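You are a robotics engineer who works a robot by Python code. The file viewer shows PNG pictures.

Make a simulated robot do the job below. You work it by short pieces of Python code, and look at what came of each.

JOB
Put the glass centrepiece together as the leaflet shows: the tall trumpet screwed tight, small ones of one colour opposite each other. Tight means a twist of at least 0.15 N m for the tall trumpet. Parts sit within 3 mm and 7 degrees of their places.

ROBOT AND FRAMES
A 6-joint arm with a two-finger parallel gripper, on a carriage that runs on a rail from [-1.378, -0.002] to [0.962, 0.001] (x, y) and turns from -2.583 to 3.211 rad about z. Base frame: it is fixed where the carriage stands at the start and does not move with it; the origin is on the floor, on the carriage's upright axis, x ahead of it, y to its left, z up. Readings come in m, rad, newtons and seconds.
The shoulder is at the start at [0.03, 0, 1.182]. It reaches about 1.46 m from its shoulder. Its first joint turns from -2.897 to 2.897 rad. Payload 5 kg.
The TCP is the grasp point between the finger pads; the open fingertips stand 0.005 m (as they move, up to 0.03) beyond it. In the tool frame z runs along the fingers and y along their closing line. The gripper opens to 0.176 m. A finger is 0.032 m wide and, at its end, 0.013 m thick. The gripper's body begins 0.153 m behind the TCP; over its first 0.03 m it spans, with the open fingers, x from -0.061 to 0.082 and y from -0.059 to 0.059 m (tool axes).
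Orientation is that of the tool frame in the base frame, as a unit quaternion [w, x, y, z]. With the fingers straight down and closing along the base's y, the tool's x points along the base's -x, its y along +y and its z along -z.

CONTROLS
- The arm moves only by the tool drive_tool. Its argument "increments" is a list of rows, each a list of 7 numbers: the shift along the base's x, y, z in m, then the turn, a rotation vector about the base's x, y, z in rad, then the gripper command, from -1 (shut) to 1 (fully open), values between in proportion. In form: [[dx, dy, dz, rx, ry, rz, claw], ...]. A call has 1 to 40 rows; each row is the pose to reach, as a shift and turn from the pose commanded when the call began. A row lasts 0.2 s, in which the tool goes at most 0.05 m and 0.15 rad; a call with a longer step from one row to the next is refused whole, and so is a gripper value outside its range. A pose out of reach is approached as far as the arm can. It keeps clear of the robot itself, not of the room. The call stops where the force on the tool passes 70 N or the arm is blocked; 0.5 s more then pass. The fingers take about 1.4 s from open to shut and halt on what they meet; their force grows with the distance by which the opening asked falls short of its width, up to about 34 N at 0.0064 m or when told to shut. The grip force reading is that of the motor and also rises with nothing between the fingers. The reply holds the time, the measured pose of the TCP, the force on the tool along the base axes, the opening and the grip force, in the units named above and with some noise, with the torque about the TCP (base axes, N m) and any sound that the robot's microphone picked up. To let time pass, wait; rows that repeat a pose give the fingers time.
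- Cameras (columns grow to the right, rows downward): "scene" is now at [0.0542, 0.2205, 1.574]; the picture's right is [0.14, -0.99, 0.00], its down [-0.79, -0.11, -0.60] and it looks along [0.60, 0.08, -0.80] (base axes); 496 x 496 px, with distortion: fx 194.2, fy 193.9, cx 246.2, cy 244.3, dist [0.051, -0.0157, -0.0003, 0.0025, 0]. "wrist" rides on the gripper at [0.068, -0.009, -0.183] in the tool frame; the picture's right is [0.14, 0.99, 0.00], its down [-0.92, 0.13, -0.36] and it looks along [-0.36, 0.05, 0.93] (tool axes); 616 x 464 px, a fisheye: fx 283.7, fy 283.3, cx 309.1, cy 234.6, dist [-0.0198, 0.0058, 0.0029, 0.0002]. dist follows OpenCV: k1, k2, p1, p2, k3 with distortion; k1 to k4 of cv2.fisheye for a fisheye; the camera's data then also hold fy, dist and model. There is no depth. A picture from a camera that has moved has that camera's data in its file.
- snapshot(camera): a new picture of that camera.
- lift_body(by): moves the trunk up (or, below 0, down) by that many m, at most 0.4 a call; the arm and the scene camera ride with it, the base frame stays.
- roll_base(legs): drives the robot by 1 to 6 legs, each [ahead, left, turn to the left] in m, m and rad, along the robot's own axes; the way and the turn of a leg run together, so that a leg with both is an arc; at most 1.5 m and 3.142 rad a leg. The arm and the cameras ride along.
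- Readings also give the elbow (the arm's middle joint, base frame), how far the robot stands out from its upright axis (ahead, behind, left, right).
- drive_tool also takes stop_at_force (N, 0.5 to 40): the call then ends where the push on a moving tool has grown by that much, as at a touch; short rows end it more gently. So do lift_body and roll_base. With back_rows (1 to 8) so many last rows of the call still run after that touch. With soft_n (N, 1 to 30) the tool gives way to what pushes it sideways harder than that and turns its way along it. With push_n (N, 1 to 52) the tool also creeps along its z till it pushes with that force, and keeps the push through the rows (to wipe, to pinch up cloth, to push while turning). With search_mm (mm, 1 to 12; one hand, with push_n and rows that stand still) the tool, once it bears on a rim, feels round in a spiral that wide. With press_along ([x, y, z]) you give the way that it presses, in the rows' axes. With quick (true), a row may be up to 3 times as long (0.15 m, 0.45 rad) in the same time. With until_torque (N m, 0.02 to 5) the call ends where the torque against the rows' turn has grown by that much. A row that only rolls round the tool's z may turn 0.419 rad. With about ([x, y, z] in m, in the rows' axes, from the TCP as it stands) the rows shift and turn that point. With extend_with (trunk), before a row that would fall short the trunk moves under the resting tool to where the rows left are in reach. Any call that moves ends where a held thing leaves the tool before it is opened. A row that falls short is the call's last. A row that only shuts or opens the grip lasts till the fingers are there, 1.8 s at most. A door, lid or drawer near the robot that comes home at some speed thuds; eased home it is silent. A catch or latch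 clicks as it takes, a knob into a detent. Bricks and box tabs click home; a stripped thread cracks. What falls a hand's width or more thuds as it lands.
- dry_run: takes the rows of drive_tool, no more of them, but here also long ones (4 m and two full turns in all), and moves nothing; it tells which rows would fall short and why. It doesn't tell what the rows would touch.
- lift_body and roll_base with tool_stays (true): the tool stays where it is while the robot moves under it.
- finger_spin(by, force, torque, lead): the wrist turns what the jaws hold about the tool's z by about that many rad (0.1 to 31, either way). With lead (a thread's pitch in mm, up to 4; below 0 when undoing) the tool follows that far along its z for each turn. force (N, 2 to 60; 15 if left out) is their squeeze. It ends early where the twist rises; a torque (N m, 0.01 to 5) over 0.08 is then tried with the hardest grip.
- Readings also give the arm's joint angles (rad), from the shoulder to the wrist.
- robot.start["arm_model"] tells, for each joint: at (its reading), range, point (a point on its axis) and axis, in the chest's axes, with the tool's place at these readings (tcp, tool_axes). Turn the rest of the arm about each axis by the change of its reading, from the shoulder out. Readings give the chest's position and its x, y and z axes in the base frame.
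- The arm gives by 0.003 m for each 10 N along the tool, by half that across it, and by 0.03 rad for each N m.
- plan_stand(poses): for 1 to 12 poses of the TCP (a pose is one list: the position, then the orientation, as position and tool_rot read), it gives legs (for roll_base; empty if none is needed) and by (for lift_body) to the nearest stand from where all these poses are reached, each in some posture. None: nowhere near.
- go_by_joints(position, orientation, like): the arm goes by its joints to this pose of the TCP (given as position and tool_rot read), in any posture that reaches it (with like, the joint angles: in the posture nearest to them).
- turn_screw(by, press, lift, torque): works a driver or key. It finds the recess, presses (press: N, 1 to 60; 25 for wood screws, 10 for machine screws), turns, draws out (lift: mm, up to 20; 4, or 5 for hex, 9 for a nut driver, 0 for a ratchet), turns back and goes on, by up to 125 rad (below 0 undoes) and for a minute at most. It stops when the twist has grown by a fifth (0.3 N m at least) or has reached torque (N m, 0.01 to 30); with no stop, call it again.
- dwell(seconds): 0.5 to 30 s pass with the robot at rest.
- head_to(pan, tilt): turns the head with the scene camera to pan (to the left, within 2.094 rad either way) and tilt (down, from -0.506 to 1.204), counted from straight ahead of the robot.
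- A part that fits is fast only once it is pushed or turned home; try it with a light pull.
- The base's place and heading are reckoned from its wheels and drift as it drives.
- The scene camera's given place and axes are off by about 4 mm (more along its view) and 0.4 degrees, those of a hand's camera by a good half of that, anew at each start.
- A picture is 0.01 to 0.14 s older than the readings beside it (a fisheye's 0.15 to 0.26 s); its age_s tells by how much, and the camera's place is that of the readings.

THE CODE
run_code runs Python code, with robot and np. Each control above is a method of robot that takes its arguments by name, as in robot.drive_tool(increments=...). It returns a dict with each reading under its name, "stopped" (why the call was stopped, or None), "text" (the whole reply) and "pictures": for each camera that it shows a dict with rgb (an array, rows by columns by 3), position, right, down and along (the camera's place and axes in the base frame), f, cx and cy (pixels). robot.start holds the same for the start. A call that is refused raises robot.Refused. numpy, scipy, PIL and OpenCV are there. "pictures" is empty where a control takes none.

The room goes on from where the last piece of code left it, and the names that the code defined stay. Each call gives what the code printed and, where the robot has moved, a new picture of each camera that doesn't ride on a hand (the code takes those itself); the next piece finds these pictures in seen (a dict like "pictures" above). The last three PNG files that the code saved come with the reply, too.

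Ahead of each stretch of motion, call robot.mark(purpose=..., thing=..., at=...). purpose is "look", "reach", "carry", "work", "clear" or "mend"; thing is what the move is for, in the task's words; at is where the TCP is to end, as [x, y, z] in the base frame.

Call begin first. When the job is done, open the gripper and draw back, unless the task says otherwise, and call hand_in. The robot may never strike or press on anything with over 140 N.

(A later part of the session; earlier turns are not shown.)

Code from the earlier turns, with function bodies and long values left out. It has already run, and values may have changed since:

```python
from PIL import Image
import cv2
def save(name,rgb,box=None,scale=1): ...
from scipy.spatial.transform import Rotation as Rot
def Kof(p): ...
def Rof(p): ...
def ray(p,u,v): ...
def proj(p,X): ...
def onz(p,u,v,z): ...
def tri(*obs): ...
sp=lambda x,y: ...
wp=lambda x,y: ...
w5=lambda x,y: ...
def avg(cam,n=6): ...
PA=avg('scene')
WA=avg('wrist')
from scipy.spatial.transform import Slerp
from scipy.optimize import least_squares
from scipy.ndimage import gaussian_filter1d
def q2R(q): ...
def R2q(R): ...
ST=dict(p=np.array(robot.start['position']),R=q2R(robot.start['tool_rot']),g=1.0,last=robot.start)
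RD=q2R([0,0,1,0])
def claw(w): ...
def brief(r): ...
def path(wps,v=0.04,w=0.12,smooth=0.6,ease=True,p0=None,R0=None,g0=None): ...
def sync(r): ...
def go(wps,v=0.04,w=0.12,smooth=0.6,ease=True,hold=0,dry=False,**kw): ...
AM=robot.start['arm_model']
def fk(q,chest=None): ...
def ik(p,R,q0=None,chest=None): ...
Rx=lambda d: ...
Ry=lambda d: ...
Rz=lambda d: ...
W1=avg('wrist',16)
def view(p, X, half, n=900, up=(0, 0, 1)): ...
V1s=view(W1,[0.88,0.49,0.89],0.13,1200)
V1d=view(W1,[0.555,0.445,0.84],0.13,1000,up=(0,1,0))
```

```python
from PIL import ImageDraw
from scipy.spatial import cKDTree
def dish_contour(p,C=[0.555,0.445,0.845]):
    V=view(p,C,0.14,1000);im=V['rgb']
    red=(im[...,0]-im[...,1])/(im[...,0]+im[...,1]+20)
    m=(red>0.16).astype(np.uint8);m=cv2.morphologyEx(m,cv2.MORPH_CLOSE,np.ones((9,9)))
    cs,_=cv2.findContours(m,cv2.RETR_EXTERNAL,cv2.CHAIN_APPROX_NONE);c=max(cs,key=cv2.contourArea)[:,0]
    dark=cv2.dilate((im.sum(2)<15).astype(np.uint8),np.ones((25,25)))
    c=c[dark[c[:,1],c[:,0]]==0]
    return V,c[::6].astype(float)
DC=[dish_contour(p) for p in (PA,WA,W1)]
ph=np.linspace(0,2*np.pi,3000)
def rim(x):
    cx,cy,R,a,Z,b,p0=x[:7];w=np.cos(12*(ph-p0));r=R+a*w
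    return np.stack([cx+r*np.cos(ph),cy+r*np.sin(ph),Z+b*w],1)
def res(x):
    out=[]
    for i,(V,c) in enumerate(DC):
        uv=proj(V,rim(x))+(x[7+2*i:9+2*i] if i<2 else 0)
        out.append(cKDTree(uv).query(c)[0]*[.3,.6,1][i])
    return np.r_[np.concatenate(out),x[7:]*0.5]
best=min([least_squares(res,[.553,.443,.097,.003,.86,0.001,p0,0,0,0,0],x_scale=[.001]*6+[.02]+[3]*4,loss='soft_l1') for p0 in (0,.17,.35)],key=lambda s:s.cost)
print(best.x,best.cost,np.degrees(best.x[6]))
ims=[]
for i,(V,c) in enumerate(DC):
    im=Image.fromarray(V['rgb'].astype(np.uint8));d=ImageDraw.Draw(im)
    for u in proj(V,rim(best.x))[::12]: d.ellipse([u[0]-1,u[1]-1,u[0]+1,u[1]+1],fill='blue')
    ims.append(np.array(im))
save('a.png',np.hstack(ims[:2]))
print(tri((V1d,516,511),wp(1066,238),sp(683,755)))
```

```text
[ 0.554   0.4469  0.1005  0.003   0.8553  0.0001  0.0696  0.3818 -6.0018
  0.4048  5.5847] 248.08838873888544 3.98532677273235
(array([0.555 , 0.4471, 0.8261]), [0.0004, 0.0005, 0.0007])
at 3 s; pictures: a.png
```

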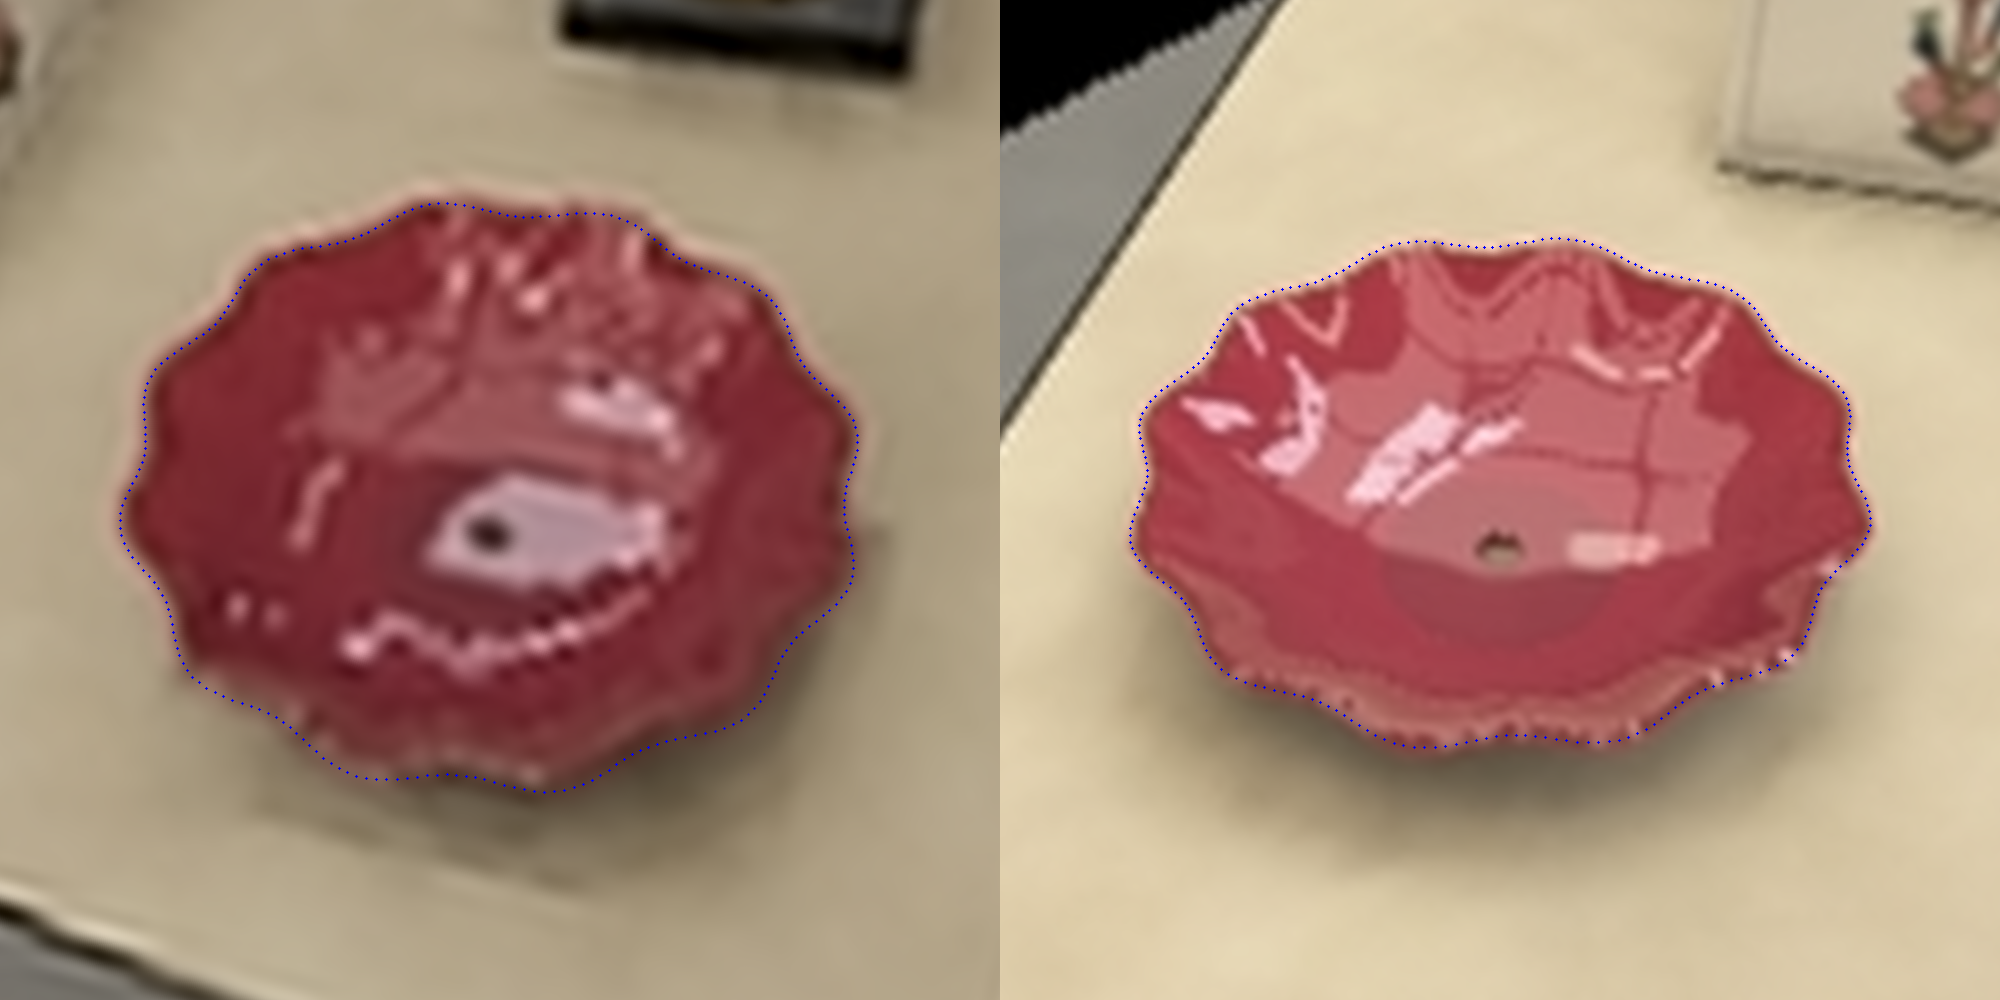

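```python
DCEN=np.array([0.5545,0.447]);
Rg=Rz(4)*Rx(55)*RD; zt=Rg.apply([0,0,1]); yt=Rg.apply([0,1,0])
rimp=np.r_[DCEN+0.101*np.array([np.cos(np.radians(-86)),np.sin(np.radians(-86))]),0.854]
pre=rimp-0.062*zt+0.006*yt
print(pre)
robot.mark(purpose='reach',thing='dish',at=[float(x) for x in rimp-0.01*zt])
r=go([([0.60,0.30,1.0],Rg,claw(0.026)),(pre,Rg,claw(0.026))],v=0.035,smooth=1.0)
W2=avg('wrist',8);P2=avg('scene',4);R2=r
save('a.png',np.rot90(W2['rgb']),None,2.4)
```

```text
[0.5648 0.299  0.8945]
t 6.1 stop: None | p [0.5672, 0.2996, 0.894] q [-0.016, -0.032, 0.885, 0.464] F [-0.3, 0.0, -0.1] T [0.04, 0.01, 0.03] w 0.0261 ff 0.2 
  j [-0.047, 0.89, 0.0, 2.299, 1.581, 0.965, -1.63]
  > joints allow a turn about the tool's z of: [4.538, -1.396]
at 6 s; pictures: scene, a.png
```

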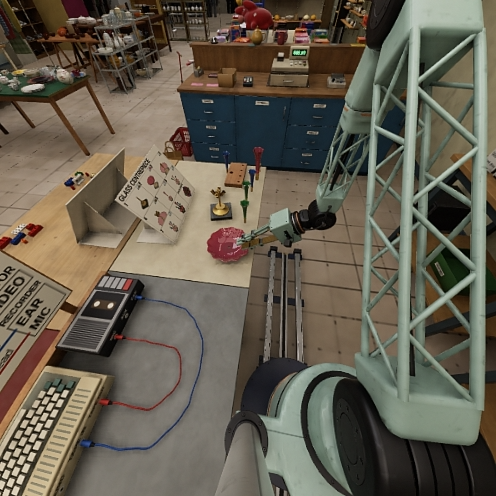

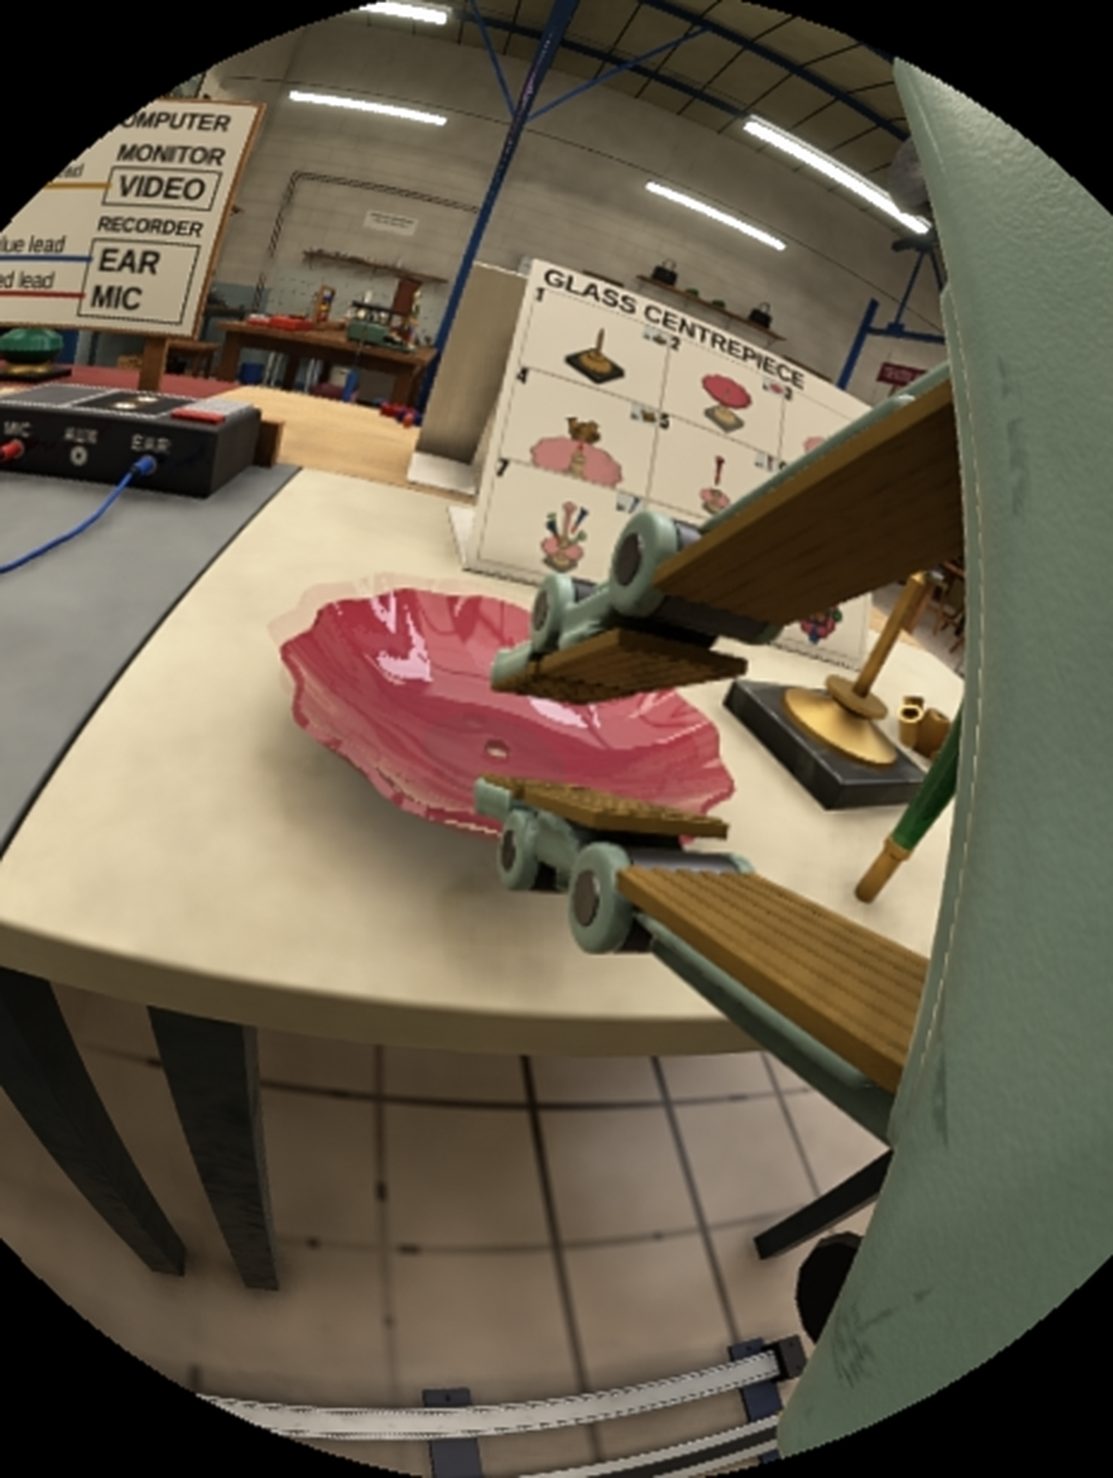

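```python
W2=avg('wrist',8)
def draw(V,pts,col='blue',im=None,r=1.2):
    im=im or Image.fromarray(V['rgb'].astype(np.uint8));d=ImageDraw.Draw(im)
    for u in proj(V,pts): d.ellipse([u[0]-r,u[1]-r,u[0]+r,u[1]+r],fill=col)
    return im
V2=view(W2,[0.555,0.42,0.84],0.14,1400)
draw(V2,rim(best.x)[::10]).save('a.png')
V2s=view(W2,[0.816,0.468,0.89],0.12,1000);save('b.png',V2s['rgb'])
print({k:v for k,v in W2.items() if k!='rgb'}); print(R2['text'])
```

```text
{'position': array([0.5101, 0.139 , 0.991 ]), 'right': array([-0.1789,  0.5551,  0.8123]), 'down': array([ 0.9365, -0.1571,  0.3135]), 'along': array([ 0.3017,  0.8167, -0.4918]), 'f': 283.7, 'cx': 309.1, 'cy': 234.6, 'fy': 283.3, 'dist': array([-0.0198,  0.0058,  0.0029,  0.0002]), 'model': 'fisheye', 'age_s': 0.21}
time: 6.1
position: [0.5672, 0.2996, 0.894]
tool_rot: [-0.016, -0.032, 0.885, 0.464]
force: [-0.3, 0.0, -0.1]
wrist_torque: [0.04, 0.01, 0.03]
width: 0.0261
finger_force: 0.2
joint angles: [-0.047, 0.89, 0.0, 2.299, 1.581, 0.965, -1.63]
elbow: [0.5624, 0.0273, 1.5603]
joints allow a turn about the tool's z of: [4.538, -1.396]
trunk travel left (down, up): [-0.149, 0.201]
robot x, y, heading: [0.0017, 0.0015, 0.001]
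stands out: [1.192, 1.608, 0.354, 0.247]
chest position: [-0.0008, 0.0002, 1.1818]
chest axes: [[1.0, 0.0, 0.0], [0.0, 1.0, 0.0001], [0.0, -0.0001, 1.0]]
head pan, tilt: [0.141, 0.925]
at 6 s; pictures: a.png, b.png
```

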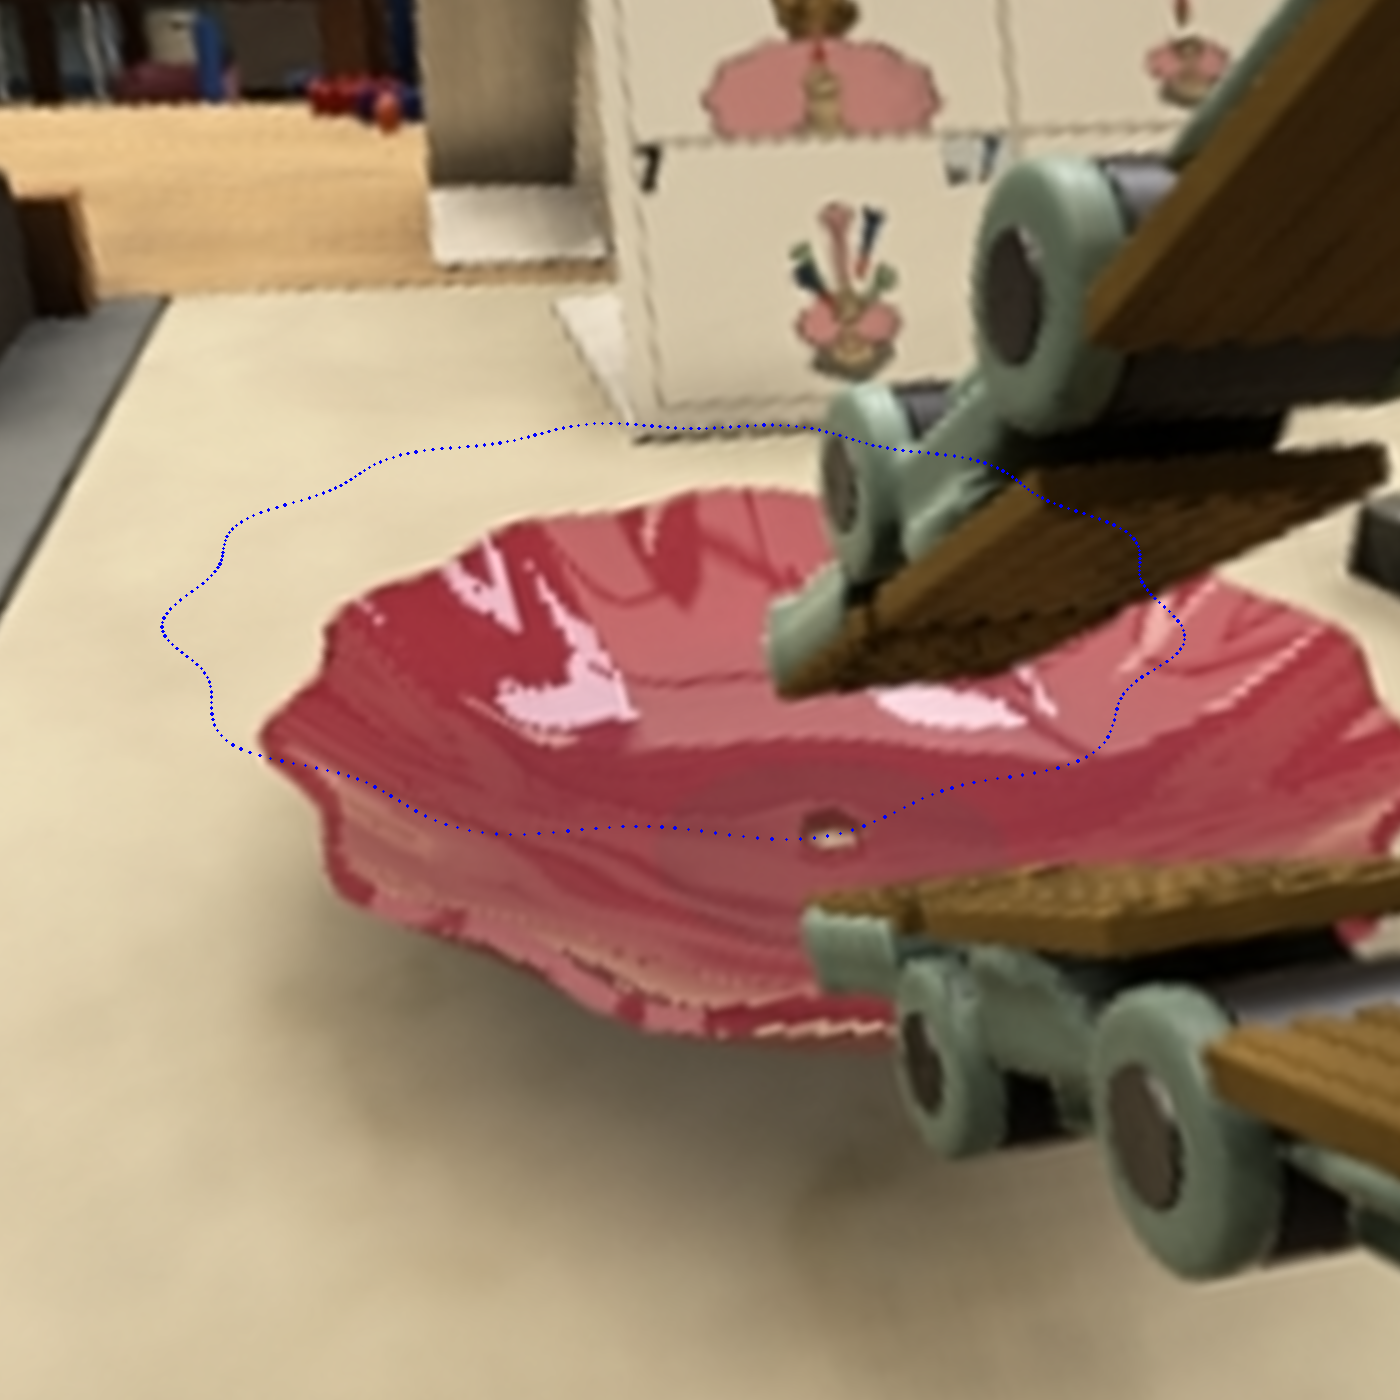

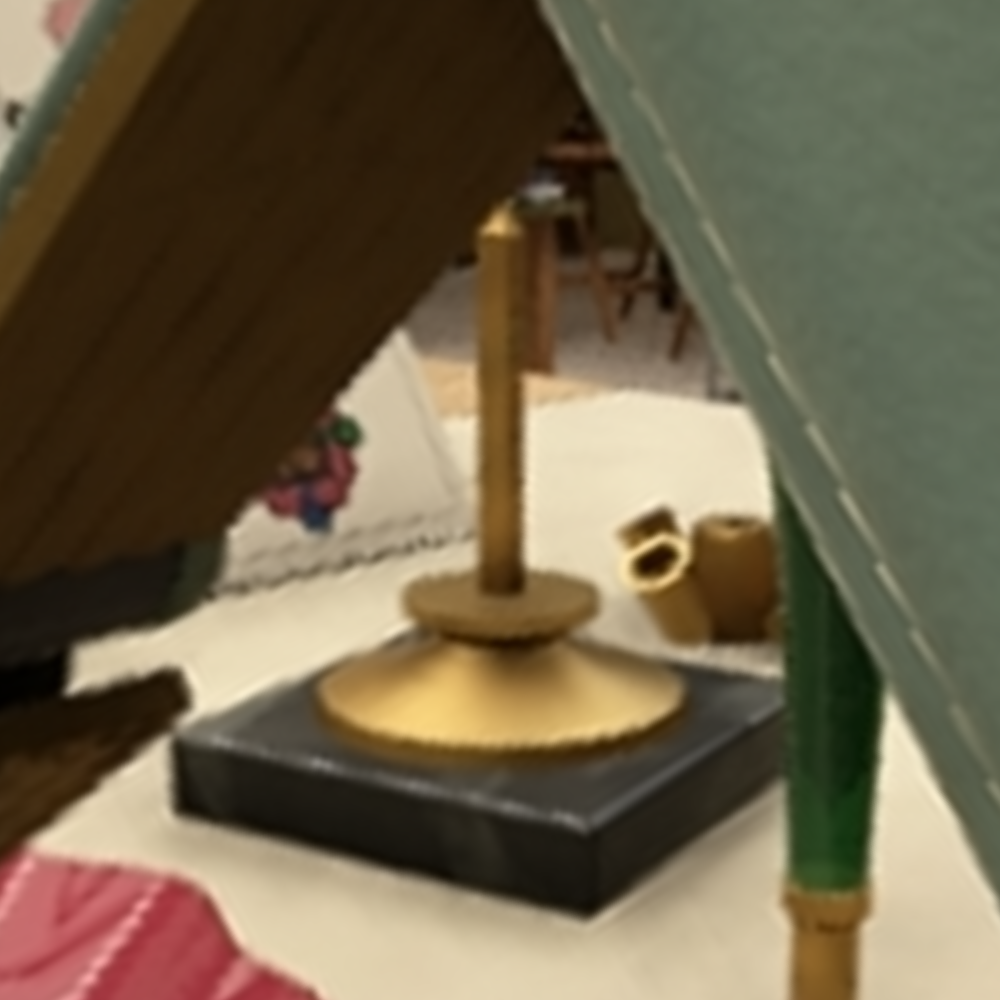

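```python
P2=avg('scene',6)
print('hole',onz(V2,831,829,0.8245))
Vp=view(P2,[0.57,0.38,0.86],0.2,1000);draw(Vp,rim(best.x)[::20]).save('a.png')
pt=np.array(R2['position']);Rt=q2R(R2['tool_rot'])
Vf=view(W2,pt,0.08,1200,up=Rt.apply([0,1,0]))
im=None
for z,col in ((0,'blue'),(0.01,'cyan'),(0.02,'white'),(0.03,'yellow'),(-0.03,'red')):
    pts=[[x,s*0.013,z] for x in np.linspace(-.016,.016,9) for s in(-1,1)]
    im=draw(Vf,pt+Rt.apply(pts),col,im,2.5)
im.save('b.png')
save('c.png',np.hstack([PA['rgb'][130:285,150:300],P2['rgb'][130:285,150:300]]),None,5)
```

```text
hole [0.5761 0.3928 0.8245]
at 6 s; pictures: a.png, b.png, c.png
```

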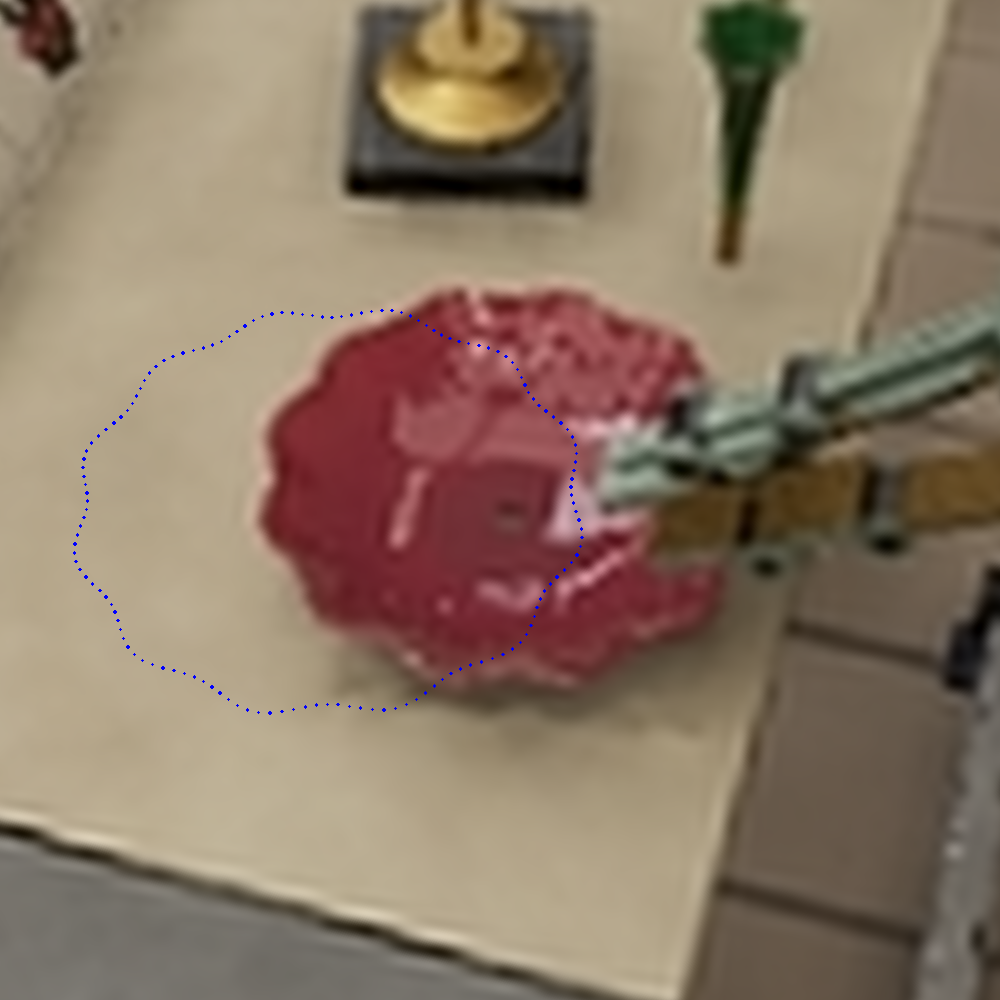

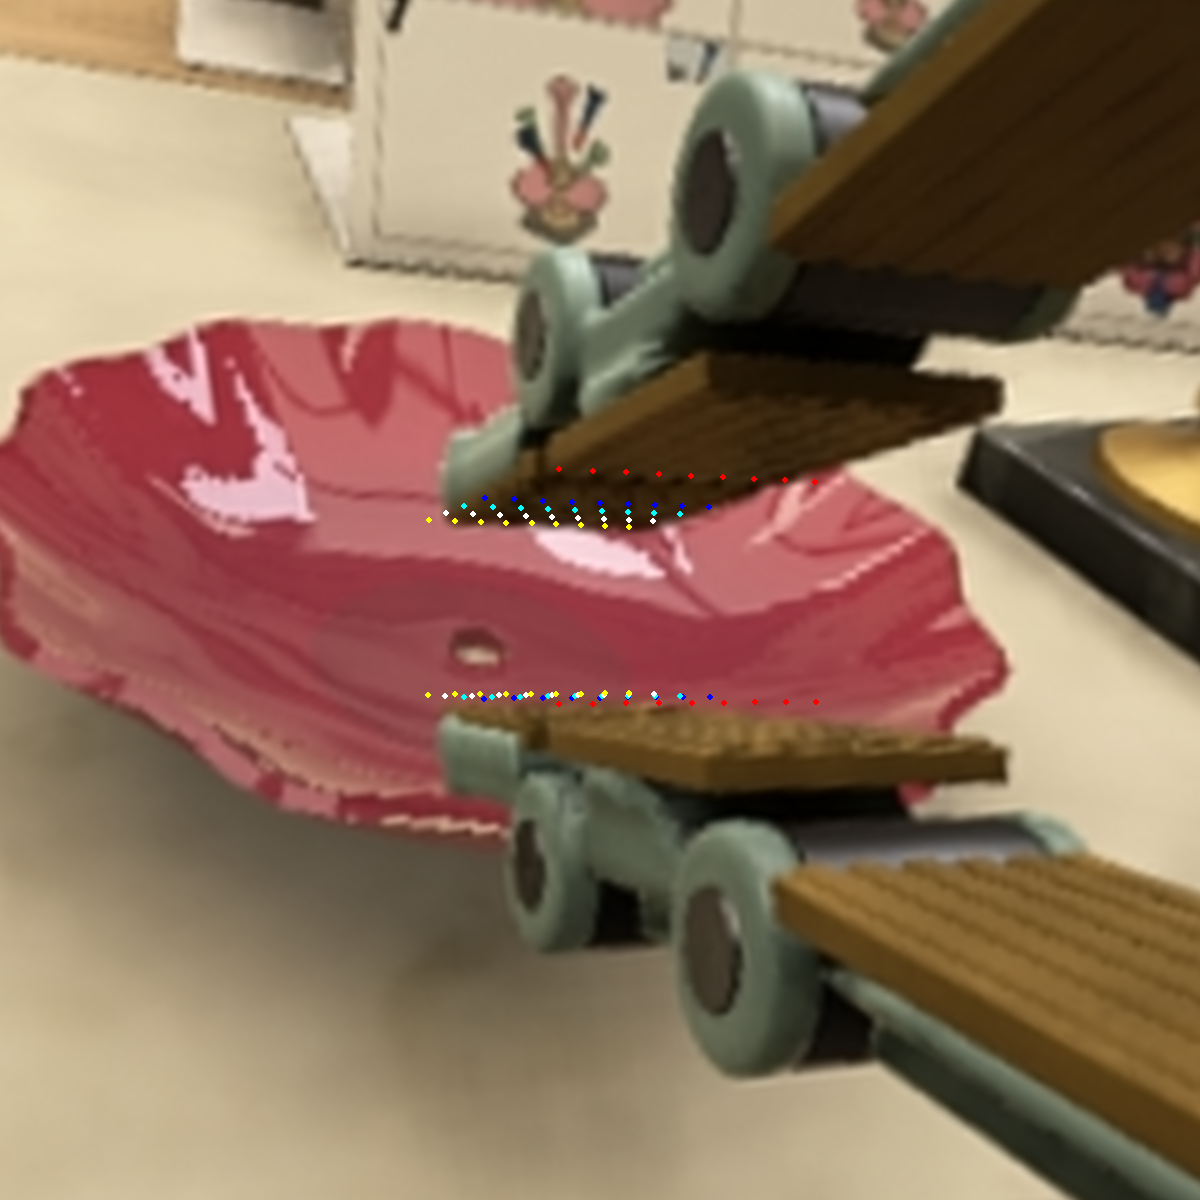

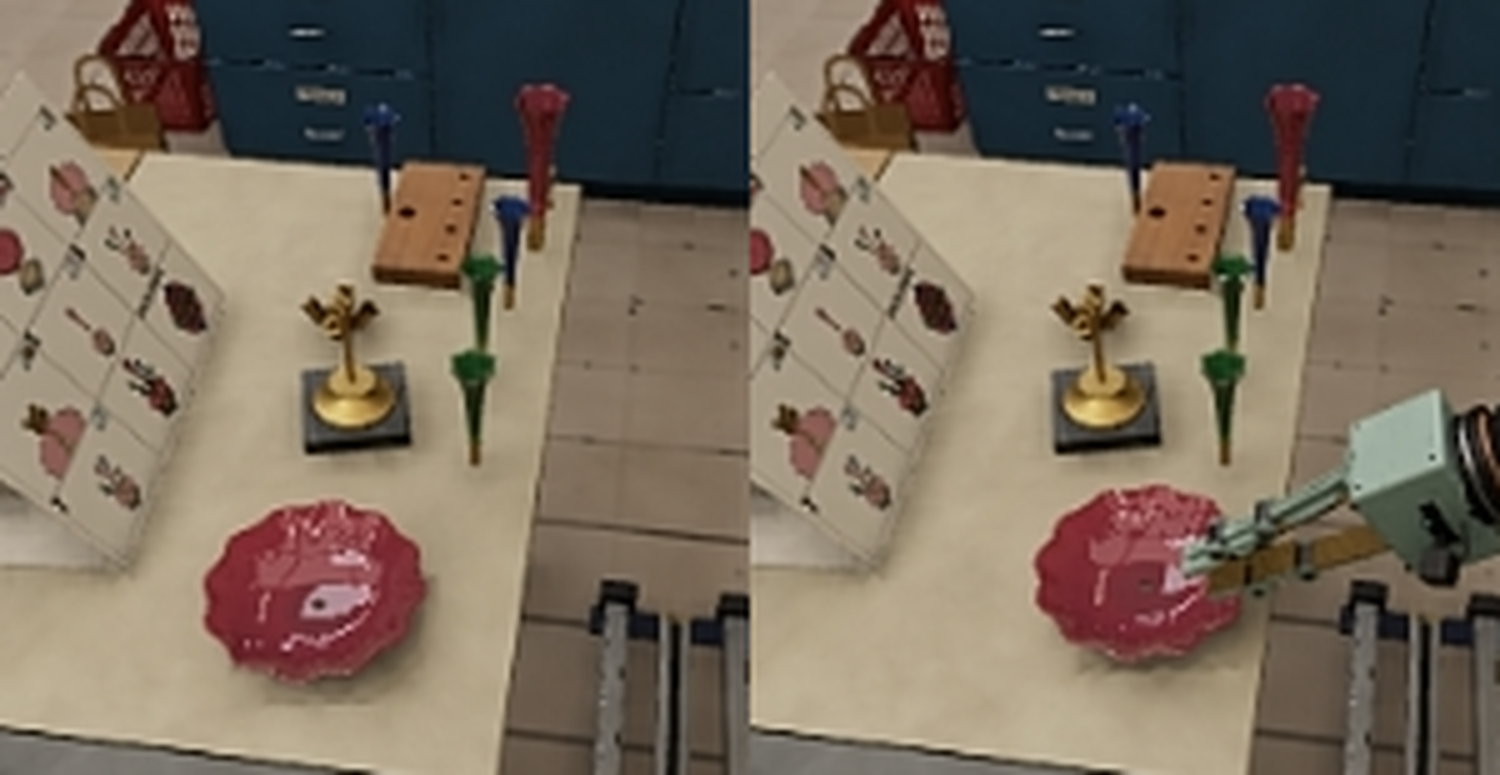

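```python
def dish_contour2(p,C,half=0.16,thr=0.16):
    V=view(p,C,half,1000);im=V['rgb']
    red=(im[...,0]-im[...,1])/(im[...,0]+im[...,1]+20)
    m=((red>thr)&(im[...,2]>0.88*im[...,1])).astype(np.uint8);m=cv2.morphologyEx(m,cv2.MORPH_CLOSE,np.ones((7,7)))
    cs,_=cv2.findContours(m,cv2.RETR_EXTERNAL,cv2.CHAIN_APPROX_NONE);c=max(cs,key=cv2.contourArea)[:,0]
    return V,c[::5].astype(float)
Va,ca=dish_contour2(W2,[0.576,0.392,0.845]);Vb,cb=dish_contour2(P2,[0.576,0.392,0.845])
def rim6(x,R=0.1003,a=0.003,h=0.0305):
    w=np.cos(12*(ph-x[5]));r=R+a*w
    return x[:3]+Rot.from_rotvec([x[3],x[4],0]).apply(np.stack([r*np.cos(ph),r*np.sin(ph),h+0*ph],1))
def res(x):
    return np.r_[cKDTree(proj(Va,rim6(x))).query(ca)[0],0.3*cKDTree(proj(Vb,rim6(x))+[0.3,-5]).query(cb)[0],3*(proj(V2,x[:3])[0]-[831,827])]
b2=min([least_squares(res,[.576,.392,.825,0,0,p0],x_scale=[.001]*3+[.01]*3,loss='cauchy',f_scale=2) for p0 in (0,.13,.26,.39)],key=lambda s:s.cost)
print(b2.x,np.degrees(b2.x[3:]))
save('a.png',np.hstack([np.array(draw(Va,rim6(b2.x)[::12])),np.array(draw(Vb,rim6(b2.x)[::12]))]))
```

```text
[ 0.5787  0.3788  0.8317 -0.0236  0.0176  0.5626] [-1.3521  1.0082 32.232 ]
at 6 s; pictures: a.png
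```

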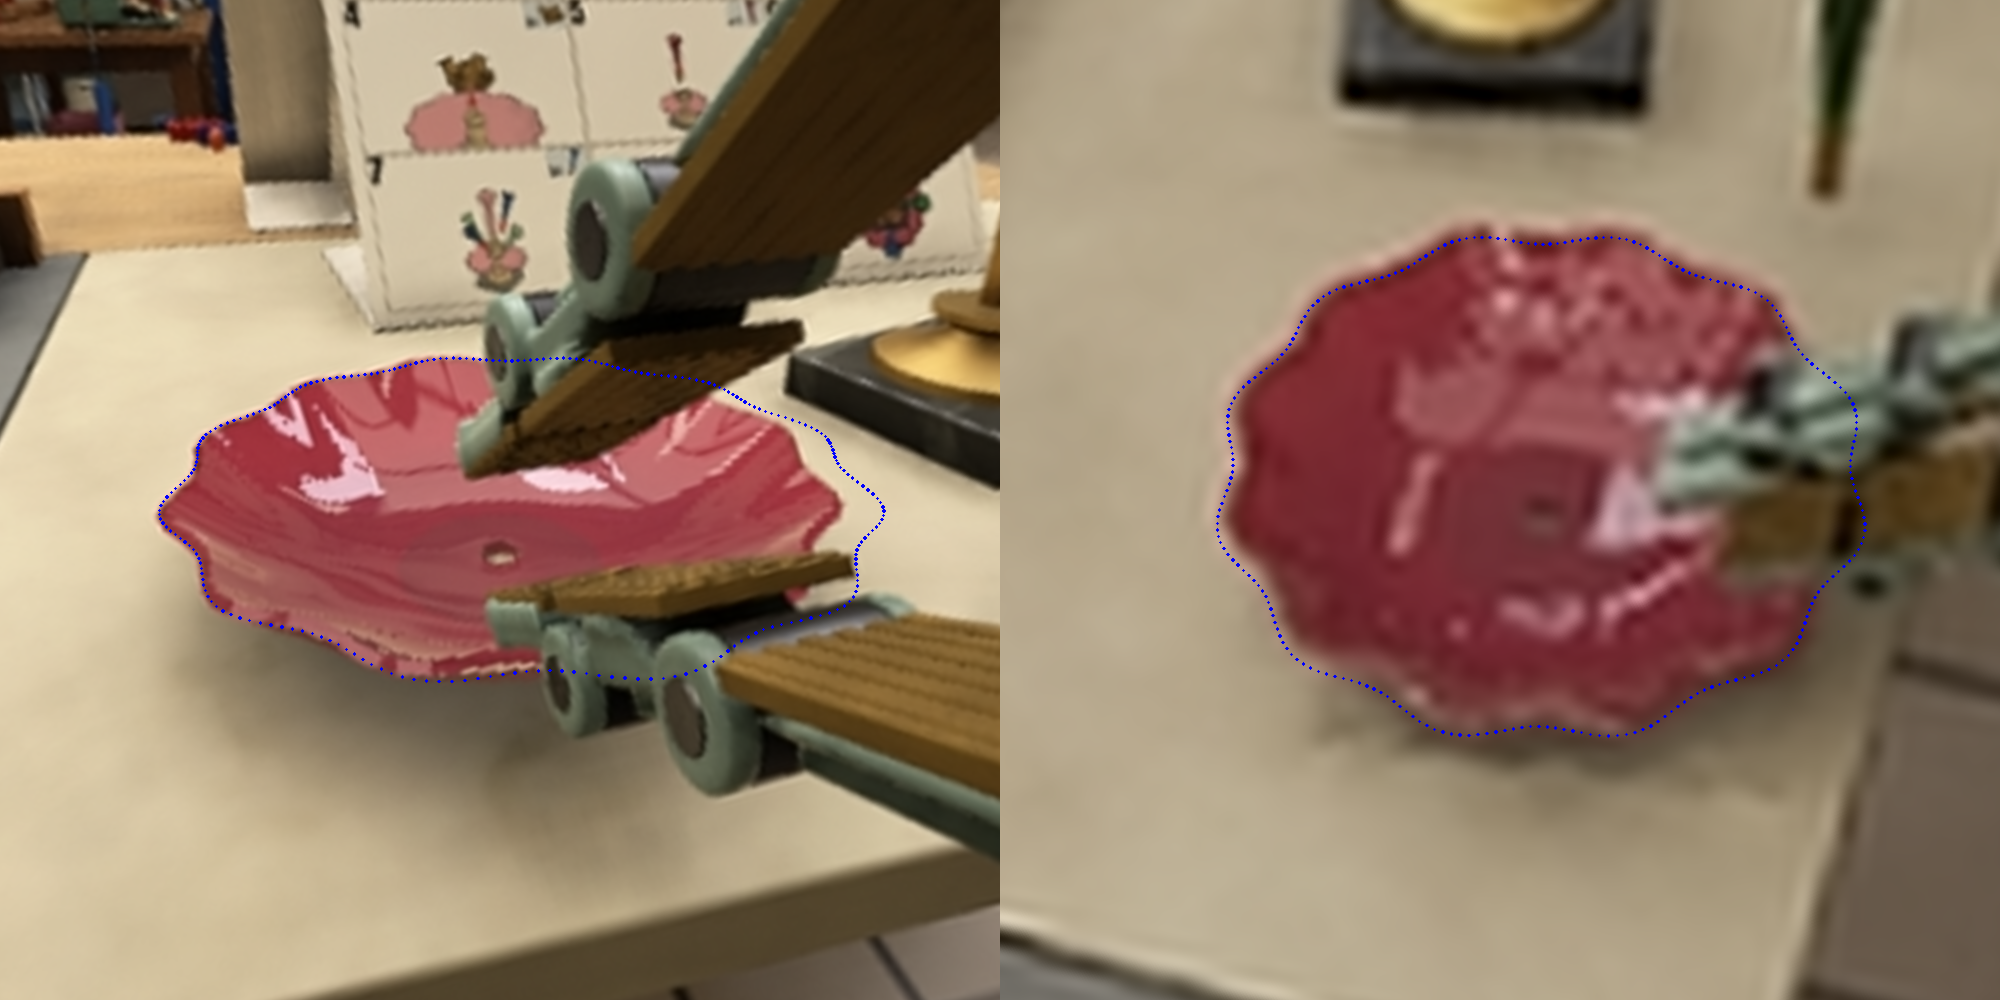

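```python
print(tri((Va,500,552),(Vb,543,513)),onz(Vb,543,513,0.826),onz(Va,500,551,0.826),P2['position'],PA['position'],P2['along'],PA['along'])
def keep_table(V,c):
    im=V['rgb'];tb=((im[...,0]>110)&(im[...,1]>0.85*im[...,0])&(im[...,1]<im[...,0])&(im[...,2]>0.6*im[...,0])).astype(np.uint8)
    tb=cv2.dilate(cv2.erode(tb,np.ones((5,5))),np.ones((21,21)));return c[tb[c[:,1].astype(int),c[:,0].astype(int)]>0]
ca2=keep_table(Va,ca);print(len(ca),len(ca2))
def res(x):
    return np.r_[cKDTree(proj(Va,rim6(x))).query(ca2)[0],1*(proj(Va,x[:3])[0]-[500,551])]
b2=min([least_squares(res,[.576,.392,.825,0,0,p0],x_scale=[.001]*3+[.01]*3,loss='soft_l1',f_scale=2) for p0 in (0,.13,.26,.39)],key=lambda s:s.cost)
print(b2.x,np.degrees(b2.x[3:]),b2.cost)
save('a.png',np.hstack([np.array(draw(Va,rim6(b2.x)[::12])),np.array(draw(Vb,rim6(b2.x)[::12]))]))
```

```text
(array([0.5753, 0.3775, 0.8379]), [0.0042, 0.0042]) [0.5889 0.3814 0.826 ] [0.5759 0.3916 0.826 ] [0.0542 0.2206 1.574 ] [0.0542 0.2205 1.574 ] [ 0.5964  0.0848 -0.7982] [ 0.5964  0.0848 -0.7982]
382 184
[ 0.5769  0.3953  0.8234 -0.0031  0.009   0.0519] [-0.1801  0.5141  2.9739] 6199.1597431946675
at 6 s; pictures: a.png
```

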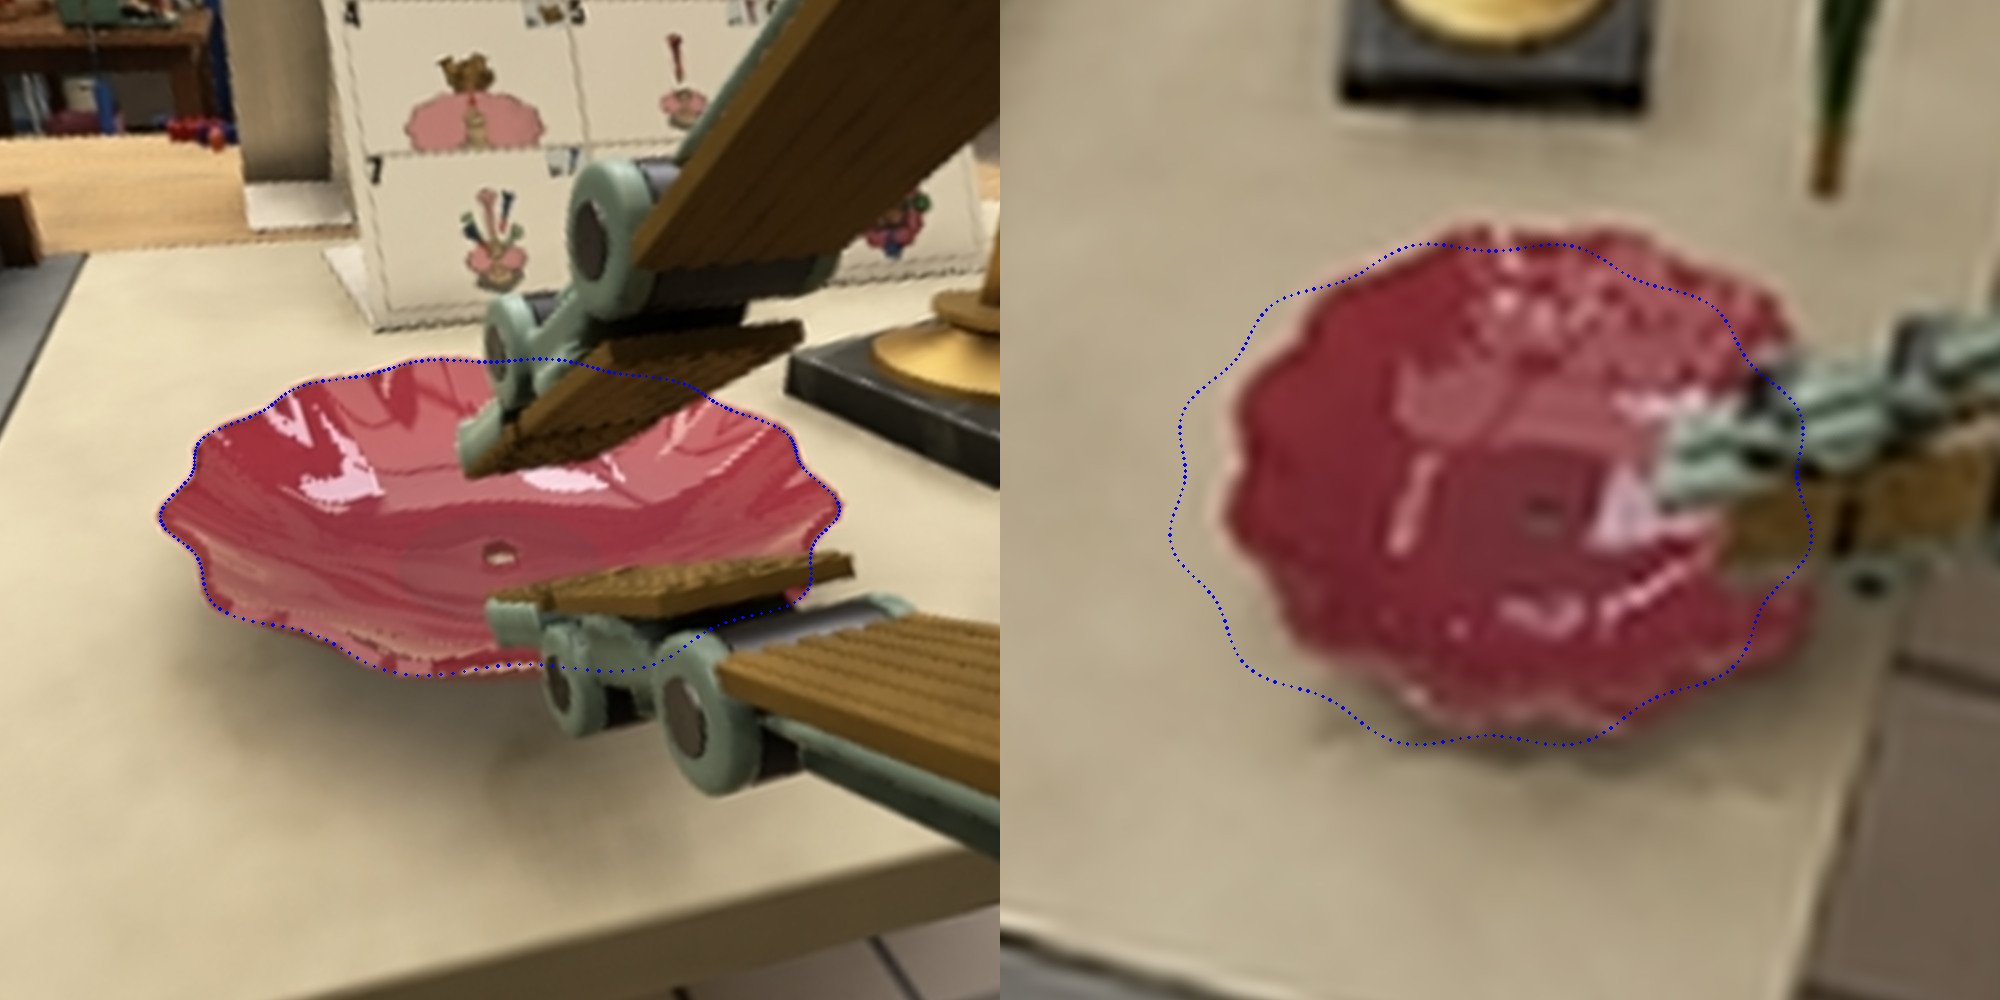

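```python
r=robot.dwell(seconds=1.0);brief(r)
W2b=avg('wrist',3);P2b=avg('scene',3)
Va,ca=dish_contour2(W2b,[0.58,0.385,0.845]);Vb,cb=dish_contour2(P2b,[0.58,0.385,0.845])
save('a.png',np.hstack([np.array(draw(Va,rim6(b2.x)[::12])),np.array(draw(Vb,rim6(b2.x)[::12]))]))
```

```text
t 7.3 stop: None | p [0.5671, 0.2999, 0.8941] q [-0.018, -0.032, 0.886, 0.462] F [0.6, 1.2, -0.6] T [0.0, -0.02, 0.01] w 0.0261 ff 0.0 
  j [-0.049, 0.887, 0.0, 2.299, 1.58, 0.958, -1.625]
  > mean force: [0.19, 0.08, 0.29]
at 7 s; pictures: scene, a.png
```

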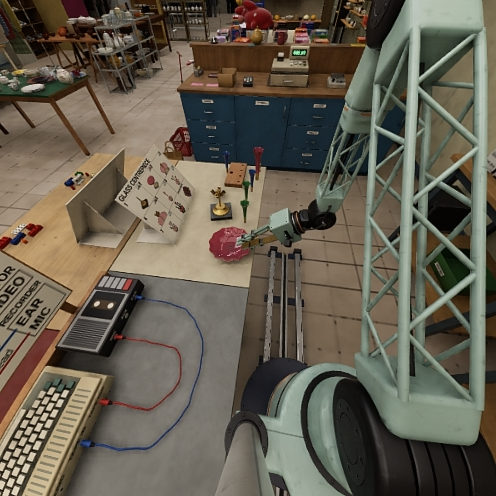

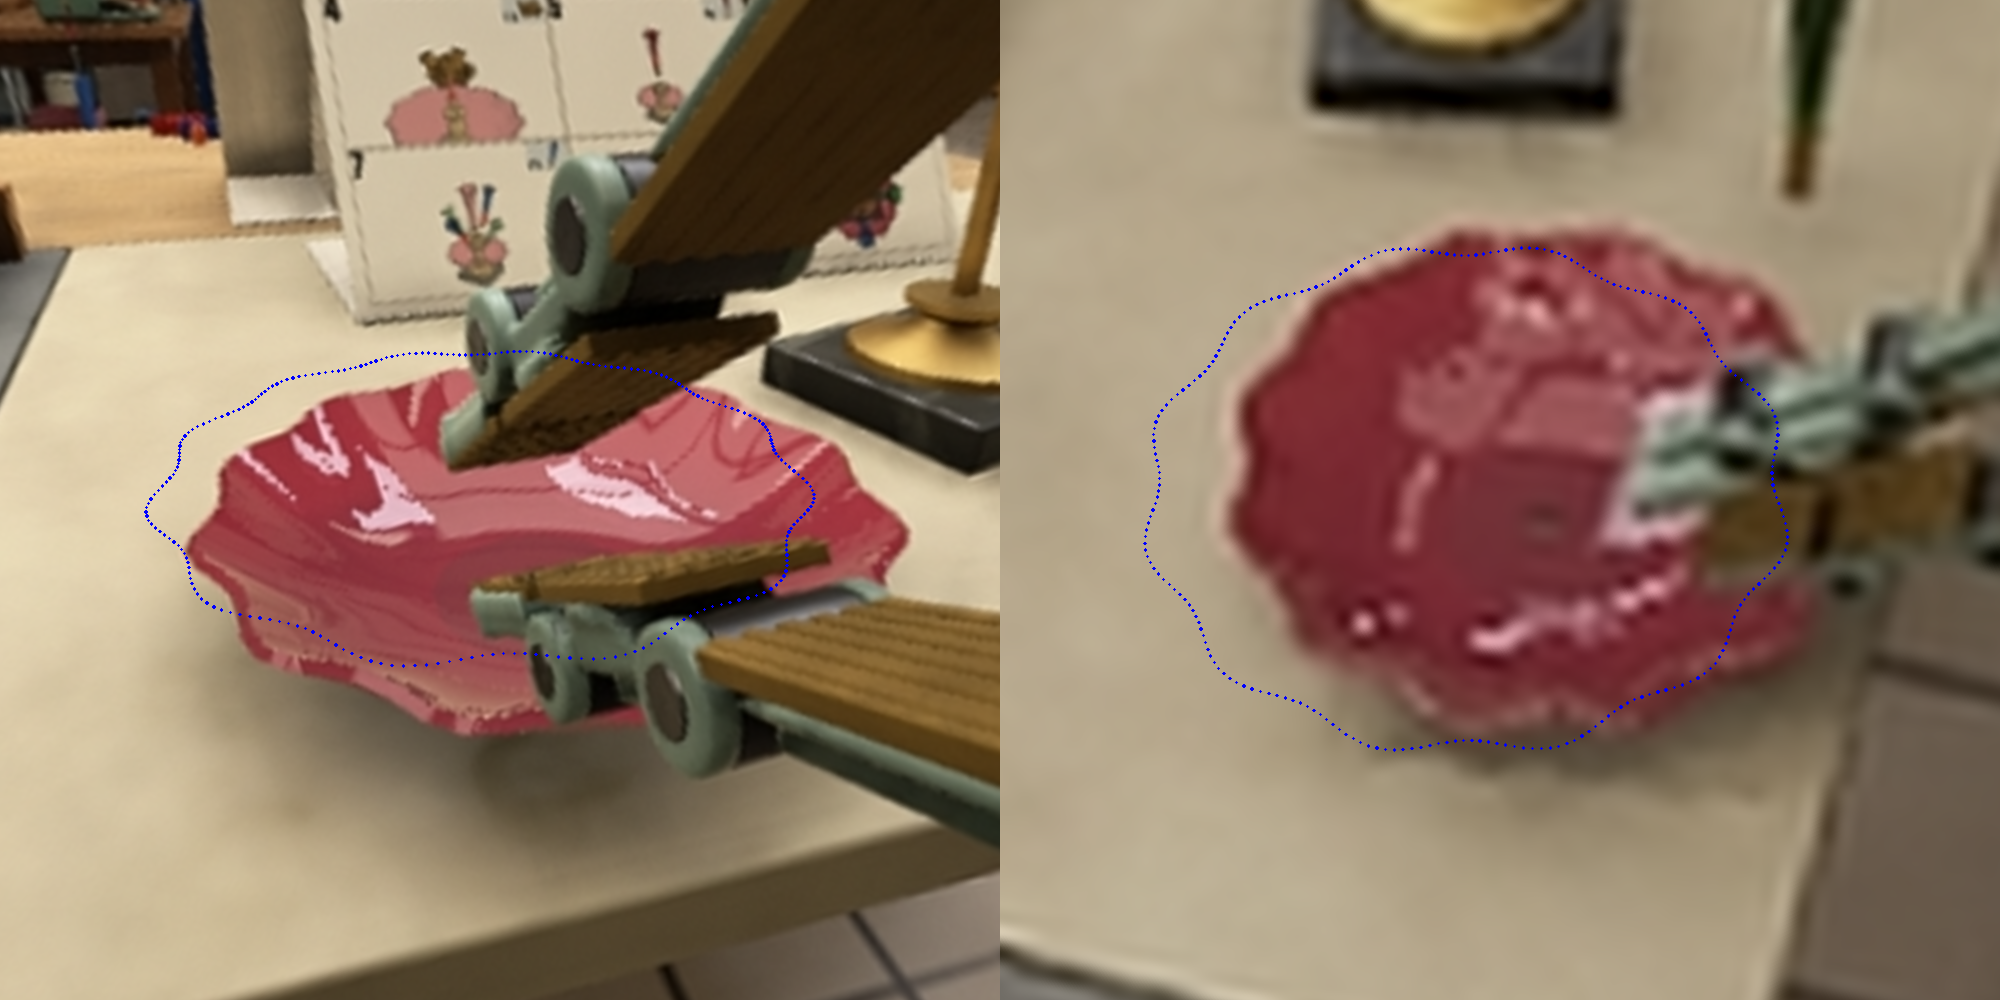

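```python
R2b=r
ca2=keep_table(Va,ca)
def res(x):
    return np.r_[cKDTree(proj(Va,rim6(x))).query(ca2)[0]]
b2=min([least_squares(res,[.587,.373,.824,0,0,p0],x_scale=[.001]*3+[.01]*3,loss='cauchy',f_scale=2) for p0 in (0,.05,.1)],key=lambda s:s.cost)
print(b2.x,np.degrees(b2.x[3:]),b2.cost, onz(Vb,546,518,0.826))
save('a.png',np.hstack([np.array(draw(Va,rim6(b2.x)[::12])),np.array(draw(Vb,rim6(b2.x)[::12]))]))
SC=[0.816,0.468,0.89]
VS=[view(p,SC,0.125,1000) for p in (WA,W1,W2b,PA)]
save('b.png',np.hstack([VS[0]['rgb'],VS[1]['rgb']]));save('c.png',np.hstack([VS[2]['rgb'],VS[3]['rgb']]))
```

```text
[0.5894 0.3691 0.8241 0.0007 0.0012 0.0406] [0.0386 0.066  2.3275] 142.9576319479771 [0.5912 0.3727 0.826 ]
at 7 s; pictures: a.png, b.png, c.png
```

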